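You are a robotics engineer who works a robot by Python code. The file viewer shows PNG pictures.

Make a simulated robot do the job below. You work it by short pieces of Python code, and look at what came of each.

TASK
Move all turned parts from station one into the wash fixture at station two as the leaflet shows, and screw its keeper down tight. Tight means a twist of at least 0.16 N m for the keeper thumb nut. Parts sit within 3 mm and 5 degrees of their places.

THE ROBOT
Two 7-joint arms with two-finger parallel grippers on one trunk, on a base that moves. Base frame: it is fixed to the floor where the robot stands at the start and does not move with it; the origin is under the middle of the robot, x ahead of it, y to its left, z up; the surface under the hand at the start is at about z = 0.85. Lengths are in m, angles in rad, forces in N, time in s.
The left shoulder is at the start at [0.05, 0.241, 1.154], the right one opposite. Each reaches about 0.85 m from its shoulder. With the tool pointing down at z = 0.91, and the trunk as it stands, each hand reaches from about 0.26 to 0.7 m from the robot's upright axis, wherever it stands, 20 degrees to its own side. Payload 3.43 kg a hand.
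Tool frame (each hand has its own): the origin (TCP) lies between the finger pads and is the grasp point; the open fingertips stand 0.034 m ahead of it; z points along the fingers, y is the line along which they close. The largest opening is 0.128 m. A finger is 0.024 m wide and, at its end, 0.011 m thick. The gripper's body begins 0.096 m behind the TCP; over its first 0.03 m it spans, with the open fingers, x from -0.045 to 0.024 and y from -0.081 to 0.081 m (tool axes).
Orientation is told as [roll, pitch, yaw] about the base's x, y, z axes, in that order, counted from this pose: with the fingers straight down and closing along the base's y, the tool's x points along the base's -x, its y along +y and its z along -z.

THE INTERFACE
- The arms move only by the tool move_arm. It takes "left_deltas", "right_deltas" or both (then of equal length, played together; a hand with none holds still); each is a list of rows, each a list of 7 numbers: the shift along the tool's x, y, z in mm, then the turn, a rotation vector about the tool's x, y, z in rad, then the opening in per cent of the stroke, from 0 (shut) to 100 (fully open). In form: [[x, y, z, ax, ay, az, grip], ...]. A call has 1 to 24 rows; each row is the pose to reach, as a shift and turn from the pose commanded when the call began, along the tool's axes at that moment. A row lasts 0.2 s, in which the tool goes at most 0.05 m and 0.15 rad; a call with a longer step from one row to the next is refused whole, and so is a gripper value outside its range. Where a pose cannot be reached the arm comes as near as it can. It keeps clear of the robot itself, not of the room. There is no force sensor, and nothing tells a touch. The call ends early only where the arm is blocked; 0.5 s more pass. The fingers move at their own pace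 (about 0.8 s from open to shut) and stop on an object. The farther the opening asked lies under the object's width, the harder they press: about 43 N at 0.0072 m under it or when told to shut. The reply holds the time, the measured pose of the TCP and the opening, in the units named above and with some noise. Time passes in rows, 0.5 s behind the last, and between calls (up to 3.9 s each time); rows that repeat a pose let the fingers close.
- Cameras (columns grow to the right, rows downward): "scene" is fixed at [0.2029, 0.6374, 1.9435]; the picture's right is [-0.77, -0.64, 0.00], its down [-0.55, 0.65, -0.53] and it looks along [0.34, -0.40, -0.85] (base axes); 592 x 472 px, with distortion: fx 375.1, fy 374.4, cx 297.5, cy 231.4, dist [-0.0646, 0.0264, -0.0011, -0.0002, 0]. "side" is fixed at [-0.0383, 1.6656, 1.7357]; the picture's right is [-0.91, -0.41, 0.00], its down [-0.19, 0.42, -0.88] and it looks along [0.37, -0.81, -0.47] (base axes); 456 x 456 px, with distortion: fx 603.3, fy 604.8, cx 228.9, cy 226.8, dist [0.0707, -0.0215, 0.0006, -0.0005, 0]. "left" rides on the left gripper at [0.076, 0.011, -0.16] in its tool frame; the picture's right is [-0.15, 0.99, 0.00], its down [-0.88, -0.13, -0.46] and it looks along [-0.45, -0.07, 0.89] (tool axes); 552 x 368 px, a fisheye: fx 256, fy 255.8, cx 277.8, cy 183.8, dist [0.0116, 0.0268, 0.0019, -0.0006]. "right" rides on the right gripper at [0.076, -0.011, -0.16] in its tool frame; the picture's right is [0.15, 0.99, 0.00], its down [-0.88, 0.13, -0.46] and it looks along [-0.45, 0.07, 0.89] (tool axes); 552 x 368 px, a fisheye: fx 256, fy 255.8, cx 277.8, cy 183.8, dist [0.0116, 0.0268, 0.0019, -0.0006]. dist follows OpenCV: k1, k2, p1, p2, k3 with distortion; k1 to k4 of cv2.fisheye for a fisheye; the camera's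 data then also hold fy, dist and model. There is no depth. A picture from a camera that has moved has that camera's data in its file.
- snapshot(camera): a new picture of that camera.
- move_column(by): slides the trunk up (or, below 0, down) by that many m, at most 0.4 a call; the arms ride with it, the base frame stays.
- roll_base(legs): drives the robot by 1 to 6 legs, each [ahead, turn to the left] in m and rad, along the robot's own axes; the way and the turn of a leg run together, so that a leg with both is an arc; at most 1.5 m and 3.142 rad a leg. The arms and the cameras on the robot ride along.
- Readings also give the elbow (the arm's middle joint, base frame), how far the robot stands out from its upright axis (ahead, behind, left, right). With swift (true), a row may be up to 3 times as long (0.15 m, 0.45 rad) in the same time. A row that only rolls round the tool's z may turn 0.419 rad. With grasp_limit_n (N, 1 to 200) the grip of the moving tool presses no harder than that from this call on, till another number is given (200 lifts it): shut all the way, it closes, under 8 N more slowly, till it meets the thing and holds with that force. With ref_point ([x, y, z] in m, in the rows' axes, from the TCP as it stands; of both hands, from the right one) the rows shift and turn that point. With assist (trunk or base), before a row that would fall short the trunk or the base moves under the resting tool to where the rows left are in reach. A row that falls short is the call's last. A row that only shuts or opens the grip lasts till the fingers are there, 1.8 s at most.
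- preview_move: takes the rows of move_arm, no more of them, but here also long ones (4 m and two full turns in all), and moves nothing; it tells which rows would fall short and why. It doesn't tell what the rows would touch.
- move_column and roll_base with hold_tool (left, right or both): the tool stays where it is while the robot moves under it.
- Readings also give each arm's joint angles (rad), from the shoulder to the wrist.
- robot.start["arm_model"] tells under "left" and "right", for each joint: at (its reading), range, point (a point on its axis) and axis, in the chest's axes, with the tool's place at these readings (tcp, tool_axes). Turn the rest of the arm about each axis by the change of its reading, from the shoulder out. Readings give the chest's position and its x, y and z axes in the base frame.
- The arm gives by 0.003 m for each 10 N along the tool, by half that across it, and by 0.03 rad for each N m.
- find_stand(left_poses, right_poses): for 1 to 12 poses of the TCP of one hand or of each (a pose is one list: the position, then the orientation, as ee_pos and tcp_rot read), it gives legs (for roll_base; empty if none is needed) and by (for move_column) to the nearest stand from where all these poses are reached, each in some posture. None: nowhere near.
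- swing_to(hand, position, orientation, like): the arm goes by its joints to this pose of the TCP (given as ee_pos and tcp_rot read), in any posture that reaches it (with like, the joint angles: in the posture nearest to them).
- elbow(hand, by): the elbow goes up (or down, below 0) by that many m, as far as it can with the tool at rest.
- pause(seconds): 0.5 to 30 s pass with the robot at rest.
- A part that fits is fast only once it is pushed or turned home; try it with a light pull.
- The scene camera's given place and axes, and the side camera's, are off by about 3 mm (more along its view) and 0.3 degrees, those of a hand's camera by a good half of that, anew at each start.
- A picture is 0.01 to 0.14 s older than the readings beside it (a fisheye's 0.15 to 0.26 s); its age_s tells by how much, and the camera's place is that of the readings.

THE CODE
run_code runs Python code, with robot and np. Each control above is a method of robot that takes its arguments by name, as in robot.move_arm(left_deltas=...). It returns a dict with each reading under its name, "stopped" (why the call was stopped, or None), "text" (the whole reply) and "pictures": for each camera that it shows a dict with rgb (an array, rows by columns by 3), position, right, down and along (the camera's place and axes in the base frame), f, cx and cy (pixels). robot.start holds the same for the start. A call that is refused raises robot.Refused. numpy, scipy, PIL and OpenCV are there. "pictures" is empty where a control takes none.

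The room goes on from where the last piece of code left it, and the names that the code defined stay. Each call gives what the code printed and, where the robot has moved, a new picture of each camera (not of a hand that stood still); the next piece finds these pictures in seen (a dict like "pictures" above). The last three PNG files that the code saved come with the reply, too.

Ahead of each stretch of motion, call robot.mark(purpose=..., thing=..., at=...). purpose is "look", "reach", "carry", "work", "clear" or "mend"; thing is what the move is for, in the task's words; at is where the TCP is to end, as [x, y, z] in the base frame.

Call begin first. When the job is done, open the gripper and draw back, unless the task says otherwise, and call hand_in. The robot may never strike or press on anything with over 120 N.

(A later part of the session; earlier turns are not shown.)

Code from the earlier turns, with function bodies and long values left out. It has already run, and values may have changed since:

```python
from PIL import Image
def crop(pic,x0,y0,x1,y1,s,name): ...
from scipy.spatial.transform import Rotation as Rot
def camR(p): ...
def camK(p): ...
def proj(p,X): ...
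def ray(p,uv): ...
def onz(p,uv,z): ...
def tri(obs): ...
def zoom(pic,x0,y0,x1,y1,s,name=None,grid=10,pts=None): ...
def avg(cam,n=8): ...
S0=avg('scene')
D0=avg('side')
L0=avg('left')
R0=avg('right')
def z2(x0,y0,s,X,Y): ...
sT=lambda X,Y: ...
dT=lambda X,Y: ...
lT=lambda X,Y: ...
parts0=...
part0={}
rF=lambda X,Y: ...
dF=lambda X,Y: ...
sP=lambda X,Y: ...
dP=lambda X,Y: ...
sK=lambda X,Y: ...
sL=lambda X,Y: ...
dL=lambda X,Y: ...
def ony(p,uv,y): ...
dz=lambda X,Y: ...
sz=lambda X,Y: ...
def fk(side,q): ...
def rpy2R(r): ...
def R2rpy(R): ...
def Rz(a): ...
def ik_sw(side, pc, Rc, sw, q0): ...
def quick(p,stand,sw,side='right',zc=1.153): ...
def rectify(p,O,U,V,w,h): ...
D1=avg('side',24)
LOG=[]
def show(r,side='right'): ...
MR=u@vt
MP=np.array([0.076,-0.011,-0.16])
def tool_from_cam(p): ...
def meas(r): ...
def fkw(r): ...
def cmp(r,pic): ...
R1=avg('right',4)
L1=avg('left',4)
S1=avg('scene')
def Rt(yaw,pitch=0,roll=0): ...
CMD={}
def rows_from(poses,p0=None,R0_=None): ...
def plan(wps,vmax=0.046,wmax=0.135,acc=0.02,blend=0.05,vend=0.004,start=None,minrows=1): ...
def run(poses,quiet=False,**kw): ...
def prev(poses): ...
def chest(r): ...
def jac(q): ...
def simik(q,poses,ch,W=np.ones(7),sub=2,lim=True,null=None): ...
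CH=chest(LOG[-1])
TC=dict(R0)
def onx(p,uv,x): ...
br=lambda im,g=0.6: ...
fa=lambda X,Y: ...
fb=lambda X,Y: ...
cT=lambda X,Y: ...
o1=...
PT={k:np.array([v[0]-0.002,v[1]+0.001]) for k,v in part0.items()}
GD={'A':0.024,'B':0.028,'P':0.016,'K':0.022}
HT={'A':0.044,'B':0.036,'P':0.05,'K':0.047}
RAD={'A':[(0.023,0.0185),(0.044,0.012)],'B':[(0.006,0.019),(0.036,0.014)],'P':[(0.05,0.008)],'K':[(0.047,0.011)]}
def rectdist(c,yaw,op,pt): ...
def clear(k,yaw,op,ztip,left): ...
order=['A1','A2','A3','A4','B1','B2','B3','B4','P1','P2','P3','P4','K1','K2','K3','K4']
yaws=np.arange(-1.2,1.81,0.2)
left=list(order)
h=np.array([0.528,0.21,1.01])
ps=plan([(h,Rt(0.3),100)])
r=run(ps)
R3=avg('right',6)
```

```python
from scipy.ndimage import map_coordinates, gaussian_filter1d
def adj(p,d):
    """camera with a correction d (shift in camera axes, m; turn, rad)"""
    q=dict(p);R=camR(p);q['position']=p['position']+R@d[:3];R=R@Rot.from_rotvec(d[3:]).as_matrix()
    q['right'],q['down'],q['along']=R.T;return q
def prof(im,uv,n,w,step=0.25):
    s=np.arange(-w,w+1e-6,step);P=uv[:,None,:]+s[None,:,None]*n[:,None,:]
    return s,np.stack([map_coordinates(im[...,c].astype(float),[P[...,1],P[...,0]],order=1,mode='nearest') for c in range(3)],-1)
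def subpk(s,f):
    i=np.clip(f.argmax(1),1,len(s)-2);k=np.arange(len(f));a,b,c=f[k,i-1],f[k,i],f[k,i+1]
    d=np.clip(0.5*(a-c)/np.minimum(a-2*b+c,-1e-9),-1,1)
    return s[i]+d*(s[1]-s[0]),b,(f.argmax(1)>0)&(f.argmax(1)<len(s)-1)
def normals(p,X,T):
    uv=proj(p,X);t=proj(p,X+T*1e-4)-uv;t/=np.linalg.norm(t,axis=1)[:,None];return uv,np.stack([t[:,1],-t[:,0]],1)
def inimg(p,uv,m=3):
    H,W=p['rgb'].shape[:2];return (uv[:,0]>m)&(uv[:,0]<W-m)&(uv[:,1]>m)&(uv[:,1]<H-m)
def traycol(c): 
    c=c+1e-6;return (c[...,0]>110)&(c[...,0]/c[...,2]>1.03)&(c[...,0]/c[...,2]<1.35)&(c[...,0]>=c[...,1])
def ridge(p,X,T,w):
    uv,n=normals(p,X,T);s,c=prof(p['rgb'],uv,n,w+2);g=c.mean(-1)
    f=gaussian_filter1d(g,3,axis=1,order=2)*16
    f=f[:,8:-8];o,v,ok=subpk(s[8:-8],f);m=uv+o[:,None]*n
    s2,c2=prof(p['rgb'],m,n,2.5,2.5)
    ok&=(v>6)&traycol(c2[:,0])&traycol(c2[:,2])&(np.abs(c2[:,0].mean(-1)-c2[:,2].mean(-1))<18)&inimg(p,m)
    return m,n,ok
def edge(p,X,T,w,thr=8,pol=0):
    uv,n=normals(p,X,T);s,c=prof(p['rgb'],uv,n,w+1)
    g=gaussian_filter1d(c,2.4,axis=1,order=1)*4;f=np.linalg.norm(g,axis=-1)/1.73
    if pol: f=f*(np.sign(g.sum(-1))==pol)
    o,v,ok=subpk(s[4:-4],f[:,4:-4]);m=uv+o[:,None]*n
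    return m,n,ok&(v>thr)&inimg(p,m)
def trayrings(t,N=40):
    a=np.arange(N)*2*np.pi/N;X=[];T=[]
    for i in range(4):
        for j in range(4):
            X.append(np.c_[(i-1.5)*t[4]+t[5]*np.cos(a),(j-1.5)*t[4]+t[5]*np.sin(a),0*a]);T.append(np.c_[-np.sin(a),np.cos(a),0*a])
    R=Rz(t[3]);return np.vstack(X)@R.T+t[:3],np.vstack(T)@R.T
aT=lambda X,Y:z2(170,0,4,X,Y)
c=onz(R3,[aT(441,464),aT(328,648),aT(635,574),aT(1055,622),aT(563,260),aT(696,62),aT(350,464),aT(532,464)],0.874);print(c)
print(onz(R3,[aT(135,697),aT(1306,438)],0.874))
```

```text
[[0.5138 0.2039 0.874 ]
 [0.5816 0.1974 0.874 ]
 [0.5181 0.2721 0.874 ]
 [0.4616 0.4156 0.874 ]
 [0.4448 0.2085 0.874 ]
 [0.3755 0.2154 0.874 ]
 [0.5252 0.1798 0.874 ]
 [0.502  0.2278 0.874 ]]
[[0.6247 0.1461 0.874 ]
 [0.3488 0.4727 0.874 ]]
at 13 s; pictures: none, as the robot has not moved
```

```python
from scipy.sparse import lil_matrix
VIEWS={'R0':(R0,'right'),'R1':(R1,'right'),'R3':(R3,'right'),'L0':(L0,'left'),'L1':(L1,'left'),'S0':(S0,'scene'),'D0':(D1,'side')}
PAR={'tray':np.array([0.4865,0.309,0.874,-0.09,0.0683,0.0255])}
SIG={'tray':np.array([1,1,1,1,1,1.])};MU={'tray':PAR['tray'].copy()}
def addpar(k,v,s,mu=None):
    PAR[k]=np.array(v,float);SIG[k]=np.array(s,float)*np.ones(len(PAR[k]));MU[k]=PAR[k].copy() if mu is None else np.array(mu,float)
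for c in('right','left'): addpar(c,np.zeros(6),[0.0015]*3+[0.003]*3)
for c in('scene','side'): addpar(c,np.zeros(6),[0.003,0.003,0.006]+[0.005]*3)
def addview(k,p,c):
    VIEWS[k]=(p,c)
    if c in('right','left'): addpar('v'+k,np.zeros(6),[0.0006]*3+[0.0012]*3)
for k,(p,c) in list(VIEWS.items()): addview(k,p,c)
def cam(k,P=None):
    P=P or PAR;p,c=VIEWS[k];return adj(p,P[c]+P.get('v'+k,0))
OBS={}   # name -> (view, param names, fn, idx, m, n, sigma)
def solve(free,obs=None,loss='soft_l1',verbose=True):
    obs=list(OBS) if obs is None else obs
    obs=[o for o in obs if len(OBS[o][4]) and (set(OBS[o][1])|{VIEWS[OBS[o][0]][1],'v'+OBS[o][0]})&set(free)]
    ix={};n=0
    for k in free: ix[k]=slice(n,n+len(PAR[k]));n+=len(PAR[k])
    sc=np.concatenate([np.minimum(SIG[k],0.002) for k in free])
    def res1(o,P):
        v,ks,fn,idx,m,nn,sg=OBS[o];X=fn(P,cam(v,P))[0][idx];return ((proj(cam(v,P),X)-m)*nn).sum(1)/sg
    for it in range(8):
        H=np.zeros((n,n));g=np.zeros(n)
        for o in obs:
            v,ks=OBS[o][:2];r0=res1(o,PAR);w=1/(1+(r0*OBS[o][6]/0.5)**2)
            kk=[k for k in list(ks)+[VIEWS[v][1],'v'+v] if k in ix];cols=[];J=[]
            for k in kk:
                for i in range(len(PAR[k])):
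                    P=dict(PAR);x=PAR[k].copy();x[i]+=1e-6;P[k]=x;J.append((res1(o,P)-r0)/1e-6);cols.append(ix[k].start+i)
            J=np.array(J).T;H[np.ix_(cols,cols)]+=J.T@(J*w[:,None]);g[cols]+=J.T@(w*r0)
        for k in free:
            i=np.arange(n)[ix[k]];H[i,i]+=1/SIG[k]**2;g[i]+=(PAR[k]-MU[k])/SIG[k]**2
        d=-np.linalg.solve(H,g)
        for k in free: PAR[k]=PAR[k]+d[ix[k]]
        if np.abs(d).max()<2e-5:break
    C=np.sqrt(np.diag(np.linalg.inv(H)))
    if verbose:
        for k in free:
            if verbose==2 or not k.startswith('v'): print(k,(PAR[k]*1000).round(2),'+-',(C[ix[k]]*1000).round(2))
    return {o:(len(OBS[o][4]),round(float(np.median(np.abs(res1(o,PAR)*OBS[o][6]))),2)) for o in obs}
f_rings=lambda P,c:trayrings(P['tray'])
def obs_rings(v,w):
    c=cam(v);X,T=f_rings(PAR,c);m,n,ok=ridge(c,X,T,w);OBS['rings'+v]=(v,['tray'],f_rings,np.where(ok)[0],m[ok],n[ok],0.6)
for w in(4,3): 
    obs_rings('R3',w);print(solve(['tray'],verbose=0))
PAR['tray'][2]=0.874
PAR['tray'][:]=[0.4865,0.309,0.874,-0.09,0.0683,0.0255];SIG['tray'][2]=1e-5
for w in(4,3,2): 
    obs_rings('R3',w);print(solve(['tray']))
SIG['tray'][2]=1
for w in(4,3,2,1.5):
    for v in VIEWS: obs_rings(v,w)
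    e=solve(list(PAR),verbose=2 if w==1.5 else 0)
print(e)
zoom(R3,170,0,500,260,3,'a.png',pts=proj(cam('R3'),trayrings(PAR['tray'])[0]))
```

```text
{'ringsR3': (336, 0.12)}
{'ringsR3': (345, 0.12)}
tray [487.67 310.41 874.   -83.64  69.42  25.82] +- [0.07 0.07 0.01 0.69 0.04 0.05]
{'ringsR3': (336, 0.12)}
tray [487.69 310.4  874.   -83.98  69.44  25.86] +- [0.07 0.07 0.01 0.66 0.04 0.05]
{'ringsR3': (345, 0.12)}
tray [487.68 310.4  874.   -83.94  69.44  25.86] +- [0.07 0.07 0.01 0.66 0.04 0.05]
{'ringsR3': (342, 0.12)}
tray [488.39 307.51 880.57 -87.52  68.09  25.32] +- [1.32 1.19 1.51 1.68 0.15 0.06]
right [-0.72 -0.52 -0.93 -3.98 -1.29  1.35] +- [1.18 1.15 1.13 1.33 1.3  1.6 ]
left [ 1.46  0.17  0.92 -1.89  4.33  0.92] +- [1.13 1.19 1.1  1.82 1.74 1.7 ]
scene [ 0.05  0.56  0.94 -4.35 -1.13 -0.57] +- [2.5  2.55 2.14 2.28 2.25 2.11]
side [-0.61 -2.02  5.96  8.41 -3.49  0.31] +- [2.77 2.7  5.24 1.69 1.81 2.91]
vR0 [-0.18  0.13 -0.18 -0.48  0.1  -0.9 ] +- [0.53 0.53 0.53 0.99 0.96 0.99]
vR1 [-0.17 -0.22 -0.29  0.58 -0.19 -0.55] +- [0.51 0.5  0.48 0.98 0.99 0.96]
vR3 [ 0.24  0.01  0.31 -0.74 -0.12  1.66] +- [0.49 0.48 0.5  0.99 0.97 0.91]
vL0 [ 0.06 -0.1   0.06 -0.11  0.13  0.04] +- [0.55 0.55 0.55 1.02 1.04 1.06]
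vL1 [ 0.18  0.13  0.08 -0.19  0.56  0.1 ] +- [0.55 0.55 0.56 1.03 1.03 1.06]
{'ringsR3': (343, 0.1), 'ringsR0': (193, 0.09), 'ringsR1': (346, 0.11), 'ringsL0': (334, 0.1), 'ringsL1': (191, 0.09), 'ringsS0': (341, 0.09), 'ringsD0': (91, 0.54)}
at 13 s; pictures: a.png
```

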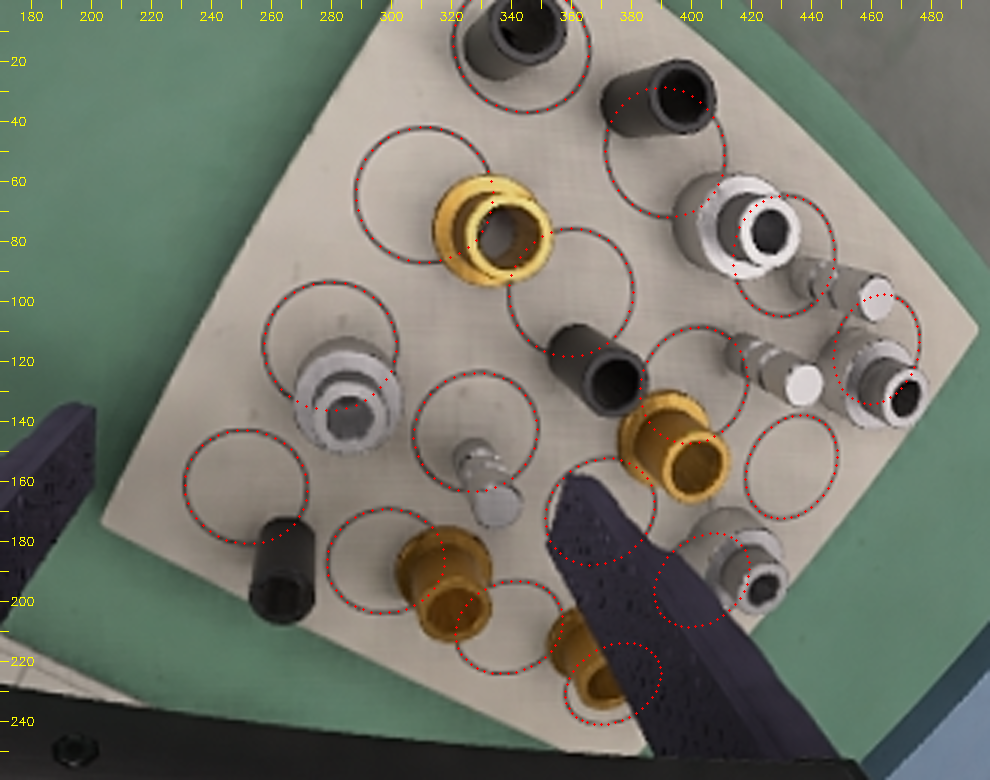

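```python
# types: radii/height parameters  [r_top, r_bore, H, r_base, h_base]
addpar('tA',[0.012,0.007,0.042,0.019,0.022],0.004);addpar('tB',[0.014,0.010,0.035,0.019,0.005],0.004)
addpar('tP',[0.008,0.0,0.048,0.008,0.0],[0.003,1e-6,0.004,1e-6,1e-6]);addpar('tK',[0.011,0.008,0.046,0.011,0.0],[0.003,0.003,0.004,1e-6,1e-6])
for k in order: addpar(k,PT[k]+[0.0,0.0],0.02)
ONTRAY={v:list(order) for v in VIEWS};OPEN={v:0.128 for v in VIEWS}
def cyls(k,P):
    t=P['t'+k[0]];z=P['tray'][2];c=P[k]
    L=[(c,t[0],z,z+t[2])]
    if k[0] in'AB':L.append((c,t[3],z,z+t[4]))
    return L
def hitcyl(C,X,cy,grow):
    c,r,z0,z1=cy;r=r+grow;z1=z1+grow;D=X-C
    t0=np.clip((z1-C[2])/D[:,2],0,1);t1=np.clip((z0-C[2])/D[:,2],0,1)
    ts=np.clip(((c[:2]-C[:2])*D[:,:2]).sum(1)/(D[:,:2]**2).sum(1),t0,t1)
    return (t0<1)&(np.linalg.norm(C[:2]+ts[:,None]*D[:,:2]-c[:2],axis=1)<r)
def hitbox(C,X,lo,hi):
    D=X-C+1e-12;a=(np.array(lo)-C)/D;b=(np.array(hi)-C)/D
    t0=np.minimum(a,b).max(1);t1=np.maximum(a,b).min(1);return (t0<t1)&(t0<1)&(t1>0)
def gripfree(p,X,op,g=0.002):
    tp,tR=tool_from_cam(p);Xt=(X-tp)@tR;h=op/2+0.001;bad=np.zeros(len(X),bool)
    for s in(-1,1):
        for z0,z1,th in[(-0.1,-0.007,0.017),(-0.01,0.036,0.0105)]:
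            ys=sorted([s*(h-g),s*(h+th+g)]);bad|=hitbox(MP,Xt,[-0.012-g,ys[0],z0],[0.012+g,ys[1],z1+g])
    uv=proj(p,X);bad|=(uv[:,1]>np.interp(uv[:,0],[30,95,280,460,520],[260,208,236,250,320]))
    return ~bad
def circ(c,r,z,N=24):
    a=(np.arange(N)+.5)*2*np.pi/N;return np.c_[c[0]+r*np.cos(a),c[1]+r*np.sin(a),z+0*a],np.c_[-np.sin(a),np.cos(a),0*a]
def sil(c,r,z0,z1,C,N=5):
    d=np.array(c[:2])-C[:2];L=np.linalg.norm(d);d/=L;n=np.array([-d[1],d[0]]);k=min(r/L,0.99);X=[]
    for s in(-1,1):
        q=np.array(c[:2])+r*(s*n*np.sqrt(1-k*k)-d*k);X.append(np.c_[np.tile(q,(N,1)),np.linspace(z0,z1,N+2)[1:-1]])
    X=np.vstack(X);return X,np.tile([0,0,1.],(len(X),1))
def partcurves(ty,t,c,z,C):
    L=[circ(c,t[0],z+t[2]),sil(c,t[0],z+t[4],z+t[2],C)]
    if ty!='P':L.append(circ(c,t[1],z+t[2]))
    if ty in'AB':L+=[circ(c,t[3],z+t[4]),circ(c,t[3],z,16)]
    else:L.append(circ(c,t[0],z,16))
    return np.vstack([l[0] for l in L]),np.vstack([l[1] for l in L])
def obs_part(v,k,w):
    fn=lambda P,c,k=k:partcurves(k[0],P['t'+k[0]],P[k],P['tray'][2],c['position'])
    c=cam(v);X,T=fn(PAR,c);m,n,ok=edge(c,X,T,w,thr=5)
    for j in ONTRAY[v]:
        for cy in cyls(j,PAR): ok&=~hitcyl(c['position'],X,cy,-0.0004 if j==k else 0.0015)
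    if VIEWS[v][1]=='right': ok&=gripfree(c,X,OPEN[v])
    if ok.sum()<12: OBS.pop(k+v,None);return
    OBS[k+v]=(v,[k,'t'+k[0],'tray'],fn,np.where(ok)[0],m[ok],n[ok],0.8)
for o in ['ringsD0']: OBS.pop(o,None)
# start values from the bore centres
c3={'A1':(466,556),'B4':(679,313),'K2':(822,510),'K4':(911,127),'K3':(703,35),'A4':(1026,307),'A3':(1208,530),'A2':(1018,786),'B3':(927,619),'B1':(606,811),'K1':(376,795),'P1':(663,673),'P3':(1071,514),'P4':(1168,398)}
for k in order:
    o=[(cam('S0'),parts0[k][0][1])]
    if len(parts0[k])>2:o.append((cam('L0'),parts0[k][2][1]))
    if k in o1:o.append((cam('R1'),cT(*o1[k])))
    if k in c3:o.append((cam('R3'),aT(*c3[k])))
    X,e=tri(o);PAR[k]=X[:2].copy();MU[k]=X[:2].copy();print(k,X,np.abs(e).max())
for w in(2.5,1.5,1.2):
    for v in['R1','R3']:
        for k in order: obs_part(v,k,w)
    e=solve(order+['tA','tB','tP','tK'],verbose=w<1.3)
def over(v,ks,box,s,name):
    pts=[]
    for o in OBS:
        if OBS[o][0]==v and any(o.startswith(k) for k in ks): pts.append(proj(cam(v),OBS[o][2](PAR,cam(v))[0][OBS[o][3]]))
    return zoom(br(VIEWS[v][0]['rgb'],0.8),*box,s,name,pts=np.vstack(pts))
over('R3',order,(240,0,490,230),5,'a.png');
```

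```text
A1 [0.5246 0.2144 0.9221] 0.6
A2 [0.5112 0.4023 0.9217] 0.4
A3 [0.4116 0.4088 0.9223] 0.4
A4 [0.3955 0.3143 0.9221] 0.3
B1 [0.579  0.2876 0.9158] 0.8
B2 [0.5824 0.3696 0.9162] 0.2
B3 [0.4833 0.3426 0.9152] 0.6
B4 [0.4457 0.2346 0.9167] 0.4
P1 [0.5284 0.2743 0.9286] 0.4
P2 [0.5859 0.4219 0.9278] 0.2
P3 [0.4348 0.3547 0.9308] 0.6
P4 [0.3915 0.3632 0.9296] 0.4
K1 [0.5969 0.2222 0.9252] 0.3
K2 [0.4711 0.2901 0.9263] 0.6
K3 [0.3841 0.2066 0.9264] 0.4
K4 [0.3763 0.2613 0.9268] 0.5
A1 [524.66 215.12] +- [0.17 0.16]
A2 [511.2 402.5] +- [0.2  0.26]
A3 [411.87 409.27] +- [0.16 0.25]
A4 [395.61 314.79] +- [0.14 0.17]
B1 [579.25 288.51] +- [0.23 0.2 ]
B2 [582.34 371.16] +- [0.32 0.29]
B3 [483.47 343.46] +- [0.16 0.22]
B4 [446.29 235.45] +- [0.14 0.14]
P1 [528.6  273.11] +- [0.27 0.28]
P2 [585.97 420.9 ] +- [0.64 0.48]
P3 [434.75 354.45] +- [0.22 0.31]
P4 [391.09 363.35] +- [0.24 0.34]
K1 [596.66 222.37] +- [0.32 0.21]
K2 [471.61 290.66] +- [0.15 0.21]
K3 [383.62 207.24] +- [0.19 0.15]
K4 [375.89 261.53] +- [0.17 0.17]
tA [12.32  7.88 41.91 19.44 23.74] +- [0.1  0.09 0.27 0.12 0.47]
tB [14.56 11.07 35.43 21.42  0.94] +- [0.11 0.1  0.34 0.11 0.57]
tP [ 8.03  0.   50.36  8.    0.  ] +- [0.1  0.   0.42 0.   0.  ]
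tK [12.35  9.03 45.26 11.   -0.  ] +- [0.08 0.1  0.37 0.   0.  ]
at 13 s; pictures: a.png
```

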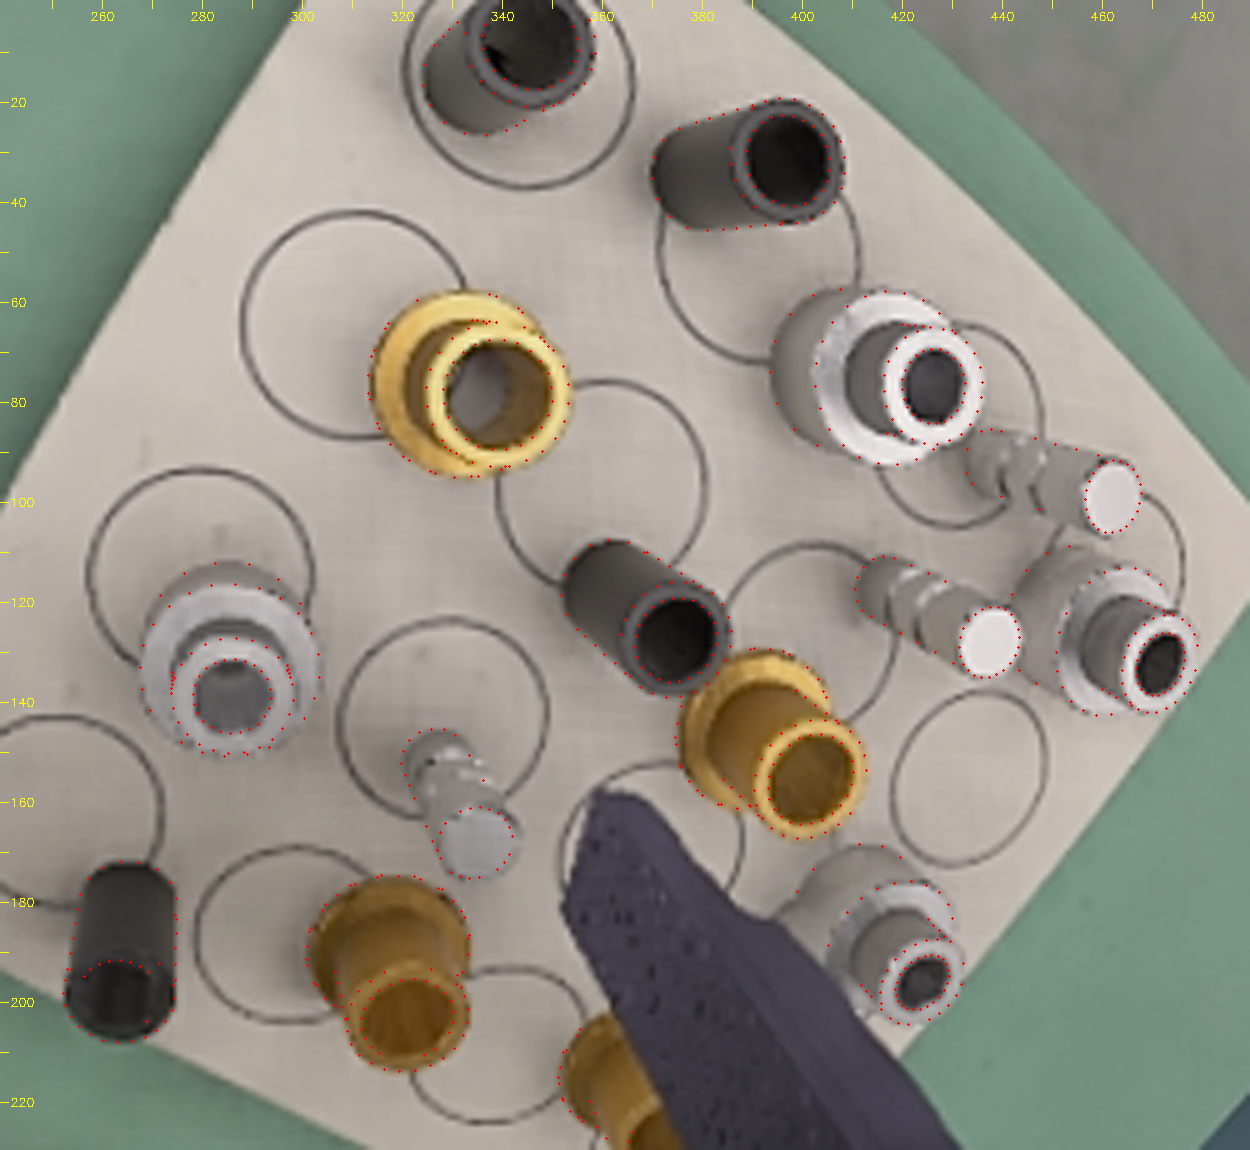

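```python
addpar('fing',[0.0,0.012,0.034],[0.001,0.0003,0.0005])   # extra half opening, half width, tip z
def toolview(k,p):
    q=dict(p);q.update(position=MP.copy(),right=MR[:,0],down=MR[:,1],along=MR[:,2]);VIEWS[k]=(q,'right')
def fingcurves(P,op,zs=(-0.05,0.028)):
    e,hw,zt=P['fing'];h=op/2+e;X=[];T=[]
    z=np.linspace(*zs,14)
    for sy in(-1,1):
        for sx in(-1,1): X.append(np.c_[sx*hw+0*z,sy*h+0*z,z]);T.append(np.tile([0,0,1.],(14,1)))
        x=np.linspace(-0.008,0.008,6);X.append(np.c_[x,sy*h+0*x,zt+0*x]);T.append(np.tile([1.,0,0],(6,1)))
    return np.vstack(X),np.vstack(T)
def obs_fing(k,op,w):
    fn=lambda P,c,op=op:fingcurves(P,op)
    c=cam(k);X,T=fn(PAR,c);m,n,ok=edge(c,X,T,w,thr=2.5);OBS['f'+k]=(k,['fing'],fn,np.where(ok)[0],m[ok],n[ok],0.8)
toolview('T0',R0);toolview('T3',R3);toolview('T1',R1)
for w in(2.5,1.5):
    for k in('T0','T1','T3'):obs_fing(k,0.128,w)
    e=solve(['right','left','scene','fing','tray']+[k for k in PAR if k[0]=='v']+order+['tA','tB','tP','tK'],verbose=0)
for k in['right','fing','tray','A1']:print(k,PAR[k]*1000)
print({k:v for k,v in e.items() if k[0]=='f'})
a=over('T3',['f'],(120,120,230,250),5,None);b=over('T3',['f'],(335,130,445,260),5,None);Image.fromarray(np.hstack([a,b])).save('a.png')
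zoom(S1,375,135,470,220,9,'b.png')
for o in [[(cam('R0'),rF(84,96)),(cam('S0'),(463,161.5))],[(cam('R0'),rF(768,206)),(cam('S0'),(418,209.5))]]: print(tri(o))
print(onz(cam('R0'),[rF(84,96),rF(768,206),rF(116,490)],0.88))
```

```text
right [-1.1651 -0.0935 -0.6814 -3.6069 -0.9964  0.2789]
fing [ 1.2303 11.9248 33.9384]
tray [488.611  307.2397 880.6938 -86.6224  68.0417  25.315 ]
A1 [524.9455 214.9319]
{'fT0': (59, 0.16), 'fT1': (61, 0.14), 'fT3': (63, 0.1)}
(array([ 0.3346, -0.4816,  0.8967]), [array([-2.4,  2.4]), array([0.2, 2. ])])
(array([ 0.3576, -0.1902,  0.8919]), [array([-0.3,  0.8]), array([0.3, 0.4])])
[[ 0.3326 -0.4896  0.88  ]
 [ 0.3591 -0.1938  0.88  ]
 [ 0.5005 -0.5047  0.88  ]]
at 13 s; pictures: a.png, b.png
```

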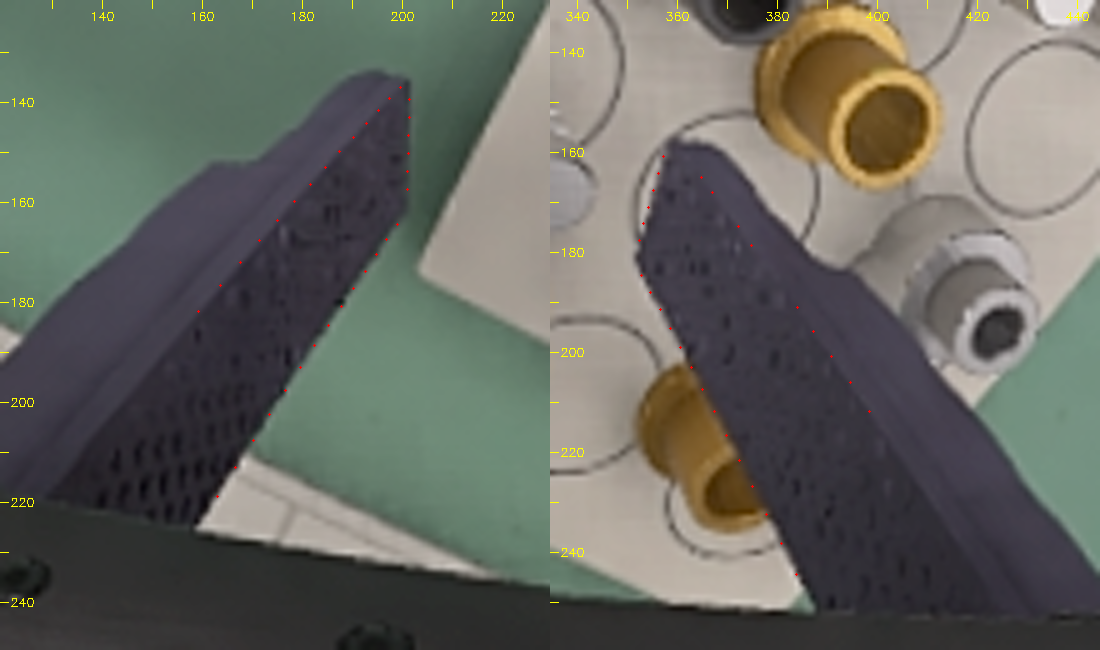

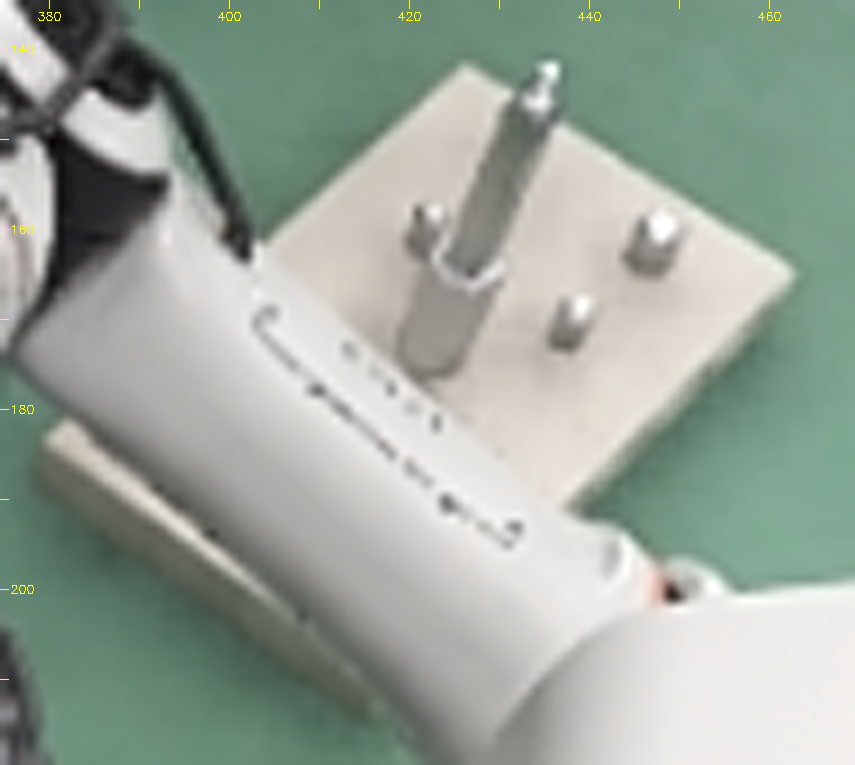

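```python
zS=lambda X,Y:z2(375,135,9,X,Y)
for nm,a,b in [('corner',rF(84,96),zS(797,272)),('corner2',rF(116,490),zS(467,63)),('stud',rF(112,551),zS(547,68)),('sq top',rF(148,522),zS(535,103)),('round top',rF(308,412),zS(470,257)),('outer',rF(130,243),zS(662,224)),('inner',rF(257,267),zS(580,306))]:
    print(nm,tri([(cam('R0'),a),(cam('S0'),b)]))
print(onz(cam('R0'),[rF(130,243),rF(617,337),rF(146,421),rF(257,267),rF(465,305),rF(466,491)],0.901))
addpar('fix',[0.430,-0.349,0.88,-0.088],[0.02,0.02,0.02,0.1])
addpar('fd',[0.085,0.15,0.037,0.045,0.105,0.007,0.010,0.016,0.016,0.054],0.005) # half sizes, a,b1,b2, r_in, r_out, peg h, post r, post h
PEG={'i':[(1,1),(-1,1),(1,-1),(-1,-1)],'o':[(1,1),(-1,1),(1,-1),(-1,-1)]}
def fx(P,u,v,h=0): f=P['fix'];return f[:3]+Rz(f[3])@[u,v,h]
def pegpos(P,ty,su,sv): d=P['fd'];return fx(P,su*d[2],sv*(d[3] if ty=='i' else d[4]))
def line(A,B,N):
    t=np.linspace(0,1,N+2)[1:-1,None];return A+(B-A)*t,np.tile((B-A)/np.linalg.norm(B-A),(N,1))
def cat(L): return np.vstack([l[0] for l in L]),np.vstack([l[1] for l in L])
def fixcurves(P,c):
    d=P['fd'];C=c['position'];z=P['fix'][2];cs=[fx(P,su*d[0],sv*d[1]) for su,sv in[(1,1),(-1,1),(-1,-1),(1,-1)]]
    L=[line(cs[i],cs[(i+1)%4],24) for i in range(4)]
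    for ty,r in(('i',d[5]),('o',d[6])):
        for su,sv in PEG[ty]:
            q=pegpos(P,ty,su,sv);L+=[circ(q,r,z,16),sil(q,r,z,z+d[7],C,3)]
    q=fx(P,0,0);L+=[circ(q,d[8],z,16),sil(q,d[8],z,z+d[9],C,6),circ(q,d[8],z+d[9],16)]
    return cat(L)
def fixcyls(P):
    d=P['fd'];z=P['fix'][2];L=[(fx(P,0,0),d[8],z,z+d[9])]
    for ty,r in(('i',d[5]),('o',d[6])):
        for su,sv in PEG[ty]:L.append((pegpos(P,ty,su,sv),r,z,z+d[7]))
    return L
EXTRA={}
def obs_fix(v,w):
    c=cam(v);X,T=fixcurves(PAR,c);m,n,ok=edge(c,X,T,w,thr=5)
    for cy in fixcyls(PAR): ok&=~hitcyl(c['position'],X,cy,-0.0004)
    z=PAR['fix'][2]
    for cy in [(fx(PAR,0,0),0.012,z+0.05,z+0.155)]+EXTRA.get(v,[]): ok&=~hitcyl(c['position'],X,cy,0.0015)
    if VIEWS[v][1]=='right': ok&=gripfree(c,X,OPEN[v])
    OBS['fix'+v]=(v,['fix','fd'],fixcurves,np.where(ok)[0],m[ok],n[ok],0.8)
SIG['fix'][2]=0.001
for w in(3,2,1.5):
    obs_fix('R0',w);e=solve(['fix','fd'],verbose=w<2)
print(e)
over('R0',['fix'],(55,85,215,195),6,'a.png');
```

```text
corner (array([ 0.3331, -0.489 ,  0.8825]), [array([-0.5,  0.5]), array([-0. ,  0.4])])
corner2 (array([ 0.5023, -0.5085,  0.8786]), [array([-0.6,  0.3]), array([-0.2,  0.4])])
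stud (array([ 0.434 , -0.3574,  1.0354]), [array([-0.7,  0.3]), array([-0.2,  0.4])])
sq top (array([ 0.4327, -0.3567,  1.0181]), [array([-0.7,  0.3]), array([-0.2,  0.4])])
round top (array([ 0.4303, -0.3512,  0.9359]), [array([-1.1,  1. ]), array([-0. ,  0.9])])
outer (array([ 0.3879, -0.464 ,  0.8927]), [array([-0.8,  0.6]), array([-0.1,  0.6])])
inner (array([ 0.3908, -0.3927,  0.9014]), [array([-0.6,  0.6]), array([0. , 0.5])])
[[ 0.3836 -0.4534  0.901 ]
 [ 0.4031 -0.2408  0.901 ]
 [ 0.4561 -0.4591  0.901 ]
 [ 0.3893 -0.3911  0.901 ]
 [ 0.3969 -0.3003  0.901 ]
 [ 0.4681 -0.3067  0.901 ]]
fix [ 429.89 -349.55  880.01  -88.9 ] +- [0.51 0.76 1.   2.91]
fd [ 84.68 148.51  35.77  44.7  106.73   6.77   9.86  16.    14.93  57.35] +- [0.46 0.57 0.33 0.51 0.57 0.33 0.31 5.   0.4  2.19]
{'fixR0': (173, 0.1)}
at 13 s; pictures: a.png
```

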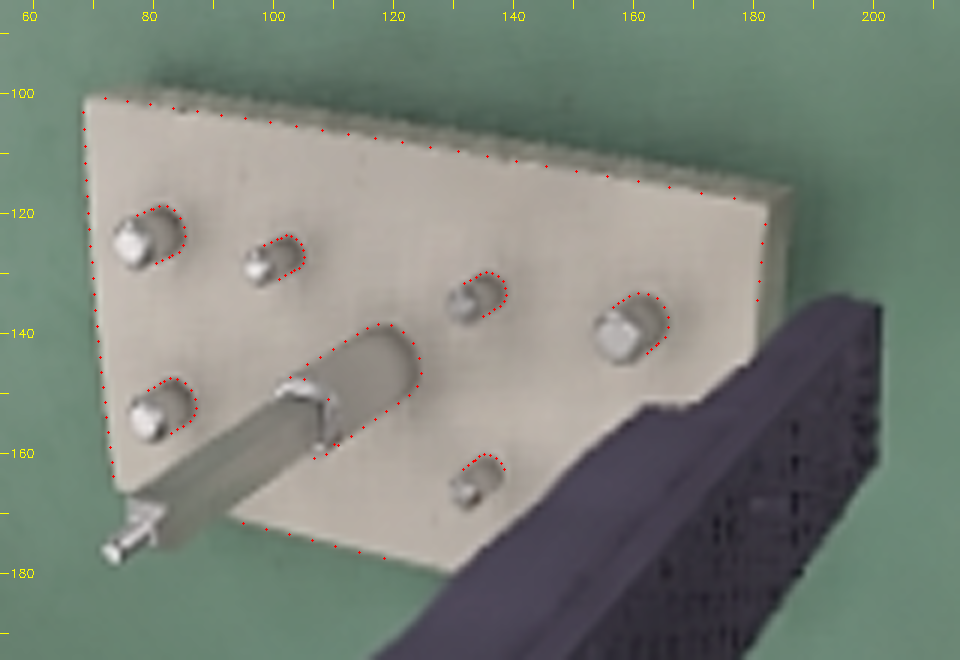

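```python
def toolpose(v): return tool_from_cam(adj(VIEWS[v][0],PAR['v'+v]))
NV=[3]
def view(ontray,r=None,n=4):
    NV[0]+=1;k='R%d'%NV[0];r=r or LOG[-1];p=avg('right',n);addview(k,p,'right');OPEN[k]=r['right_opening'];ONTRAY[k]=list(ontray);VCMD[k]=dict(CMD);VR[k]=r;return k
VCMD={'R3':dict(CMD)};VR={'R3':LOG[-1]}
def offs(v):
    p,R=toolpose(v);c=VCMD[v];return p-c['p'],Rot.from_matrix(R@c['R'].T).as_rotvec()
print(offs('R3'))
pc=lambda w:100*w/0.128
GZ={'A':0.014,'B':0.016,'P':0.018,'K':0.018}
def graspz(k): return PAR['tray'][2]+PAR['t'+k[0]][2]-GZ[k[0]]+0.034
left=list(order)
k='A1';o,_=offs('R3');g=np.r_[PAR[k],graspz(k)];print(g)
ps=plan([(g-o+[0,0,0.04],None,pc(0.04)),(g-o,Rt(0.3),pc(0.04))],vmax=0.012,blend=0.01);print(len(ps))
r=run(ps)
v=view(left)
for w in(2.5,1.5):
    obs_rings(v,w);solve(['v'+v],verbose=0)
print(toolpose(v)[0],offs(v));cmp(r,VIEWS[v][0])
obs_part(v,k,1.5);toolview('T'+v,VIEWS[v][0]);obs_fing('T'+v,OPEN[v],1.5)
a=over(v,['A1'],(220,90,350,250),4,None);b=over('T'+v,['f'],(220,90,350,250),4,None);Image.fromarray(np.hstack([a,b])).save('a.png')
```

```text
(array([-0.0001, -0.0012,  0.0004]), array([-0.0017,  0.0006,  0.0009]))
[0.5249 0.2149 0.9426]
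6
t 14.5 stopped None pos [0.5251, 0.2157, 0.9437] rot [-0.003, 0.004, 0.3] open 0.0399
  q [1.817, 0.749, -1.791, 1.922, -1.417, 1.466, -1.904] elbow [0.4954, -0.0805, 1.2078] base [0.066, 0.2148, 0.396] chest [0.0654, 0.2142, 1.1535]
[0.5256 0.2157 0.9421] (array([ 0.0006, -0.0005, -0.0001]), array([-0.0042,  0.0032,  0.0023]))
   cam [0.5247 0.2156 0.9425] [-0.0016  0.0053  0.3018]
   read [0.5251 0.2157 0.9437] [-0.003  0.004  0.3  ]
   fk [0.5247 0.2149 0.9424] [-0.0028  0.0028  0.2991]
at 14 s; pictures: scene, right, side, a.png
```

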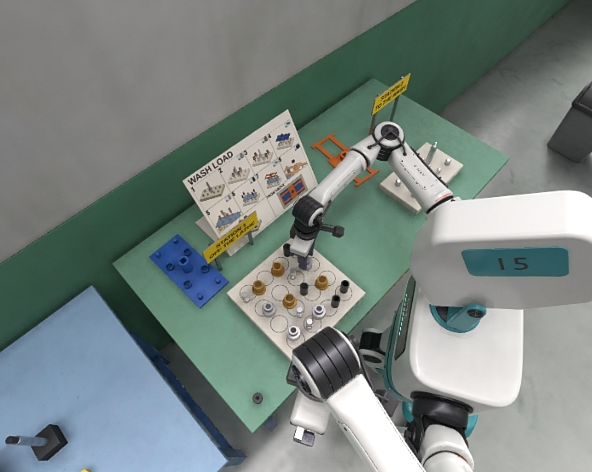

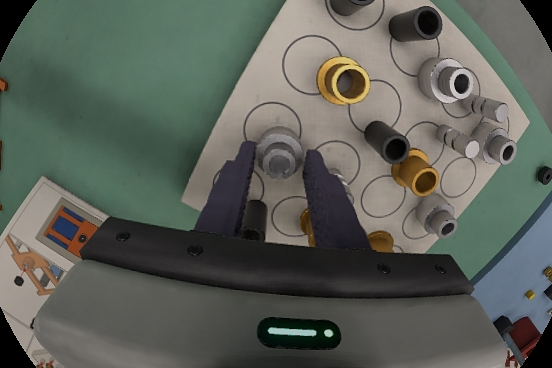

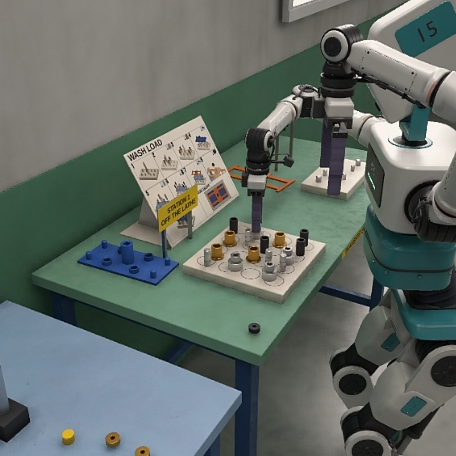

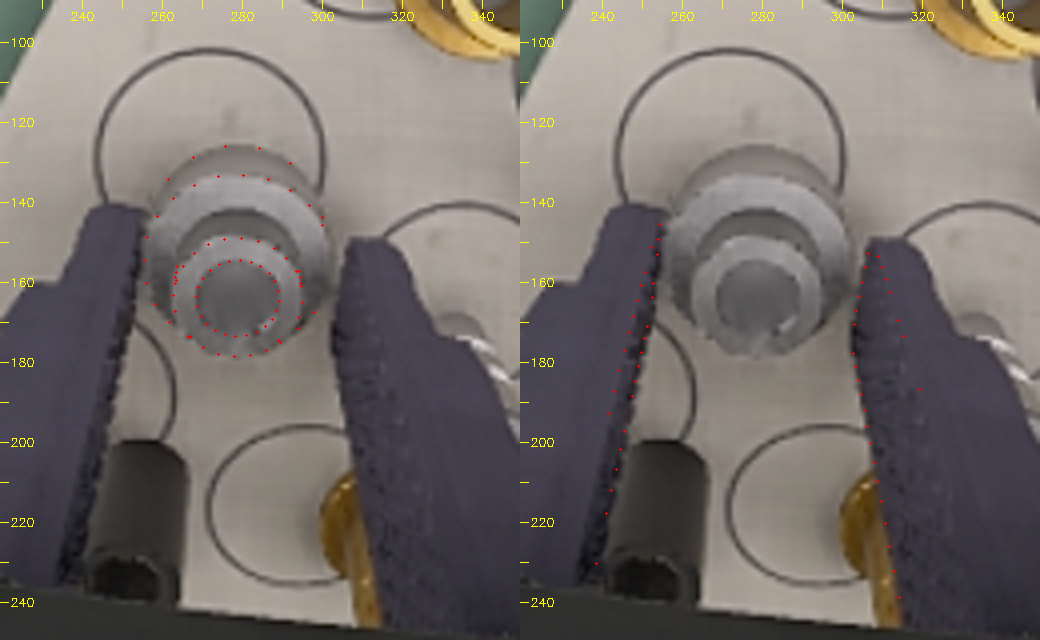

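```python
def hold(n,g=None,st=None):
    st=st or (CMD['p'],CMD['R'],CMD['g']);return [(st[0],st[1],st[2] if g is None else g)]*n
p0=CMD['p'].copy()
ps=plan([(np.r_[p0[:2],1.025],CMD['R'],0),([0.57,-0.03,1.025],None,None),([0.515,-0.33,1.025],Rt(-1.66),None)])
prev(ps);print(simik(LOG[-1]['right_joint angles'],ps,CH).round(2))
```

```text
19 rows; every row is in reach
[[ 1.84  0.75 -1.77  1.91 -1.39  1.49 -1.91  0.  ]
 [ 1.9   0.75 -1.74  1.89 -1.33  1.55 -1.93  0.  ]
 [ 1.95  0.8  -1.71  1.9  -1.28  1.61 -1.91  0.  ]
 [ 1.98  0.9  -1.72  1.93 -1.27  1.64 -1.84  0.  ]
 [ 2.    1.01 -1.74  1.96 -1.28  1.67 -1.79  0.  ]
 [ 2.02  1.11 -1.76  1.97 -1.3   1.7  -1.74  0.  ]
 [ 2.04  1.21 -1.77  1.97 -1.32  1.73 -1.71  0.  ]
 [ 2.06  1.3  -1.77  1.95 -1.35  1.77 -1.68  0.  ]
 [ 2.08  1.39 -1.78  1.93 -1.38  1.81 -1.65  0.  ]
 [ 2.1   1.48 -1.77  1.92 -1.41  1.86 -1.62  0.  ]
 [ 2.12  1.57 -1.76  1.91 -1.45  1.9  -1.59  0.  ]
 [ 2.13  1.65 -1.74  1.89 -1.49  1.95 -1.56  0.  ]
 [ 2.14  1.73 -1.72  1.85 -1.53  2.   -1.55  0.  ]
 [ 1.96  1.78 -1.53  1.8  -1.56  2.   -1.54  0.  ]
 [ 1.91  1.83 -1.47  1.73 -1.59  2.   -1.53  0.  ]
 [ 1.85  1.87 -1.41  1.66 -1.62  2.   -1.53  0.  ]
 [ 1.84  1.89 -1.39  1.58 -1.66  2.01 -1.53  0.  ]
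 [ 1.83  1.9  -1.37  1.52 -1.68  2.01 -1.53  0.  ]
 [ 1.83  1.9  -1.37  1.5  -1.7   2.01 -1.53  0.  ]]
at 14 s; pictures: scene, side
```

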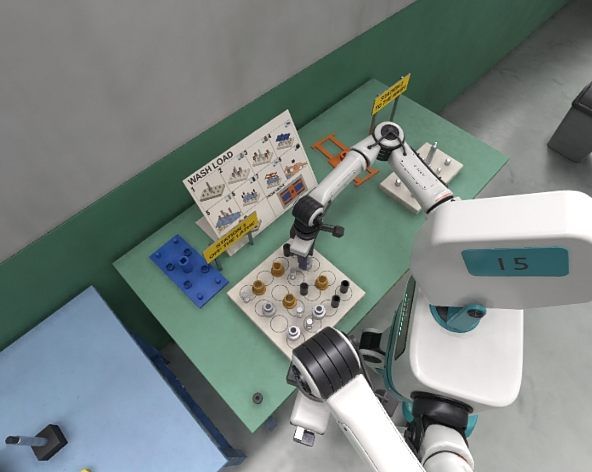

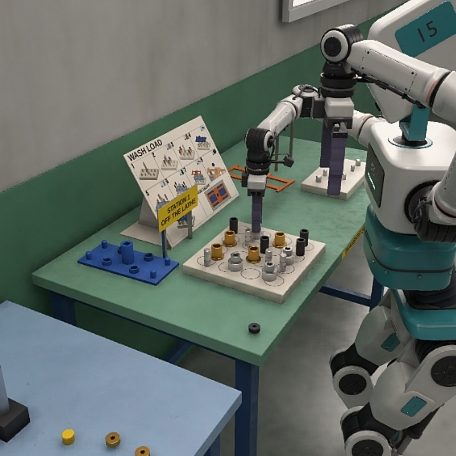

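```python
robot.mark(purpose='carry',thing='aluminium turned part',at=[0.462,-0.398,0.943])
r=run(hold(1,0)+hold(1,0)+ps,grasp_limit_n=28)
left.remove('A1')
v=view(left);cmp(r,VIEWS[v][0]);print(v)
zoom(br(VIEWS[v][0]['rgb'],0.8),100,20,400,260,4,'a.png',pts=proj(cam(v),fixcurves(PAR,cam(v))[0]));
```

```text
t 19.9 stopped None pos [0.5134, -0.3309, 1.0235] rot [0.004, -0.003, -1.664] open 0.0255
  q [1.635, 1.936, -1.279, 1.517, -1.616, 1.916, -1.517] elbow [0.2293, -0.2979, 1.1593] base [0.066, 0.2148, 0.396] chest [0.0651, 0.2144, 1.1583]
   cam [ 0.5131 -0.3297  1.0239] [ 0.0013 -0.0004 -1.6624]
   read [ 0.5134 -0.3309  1.0235] [ 0.004 -0.003 -1.664]
   fk [ 0.513  -0.3297  1.0239] [ 0.0046 -0.0006 -1.6631]
R5
at 20 s; pictures: scene, right, side, a.png
```

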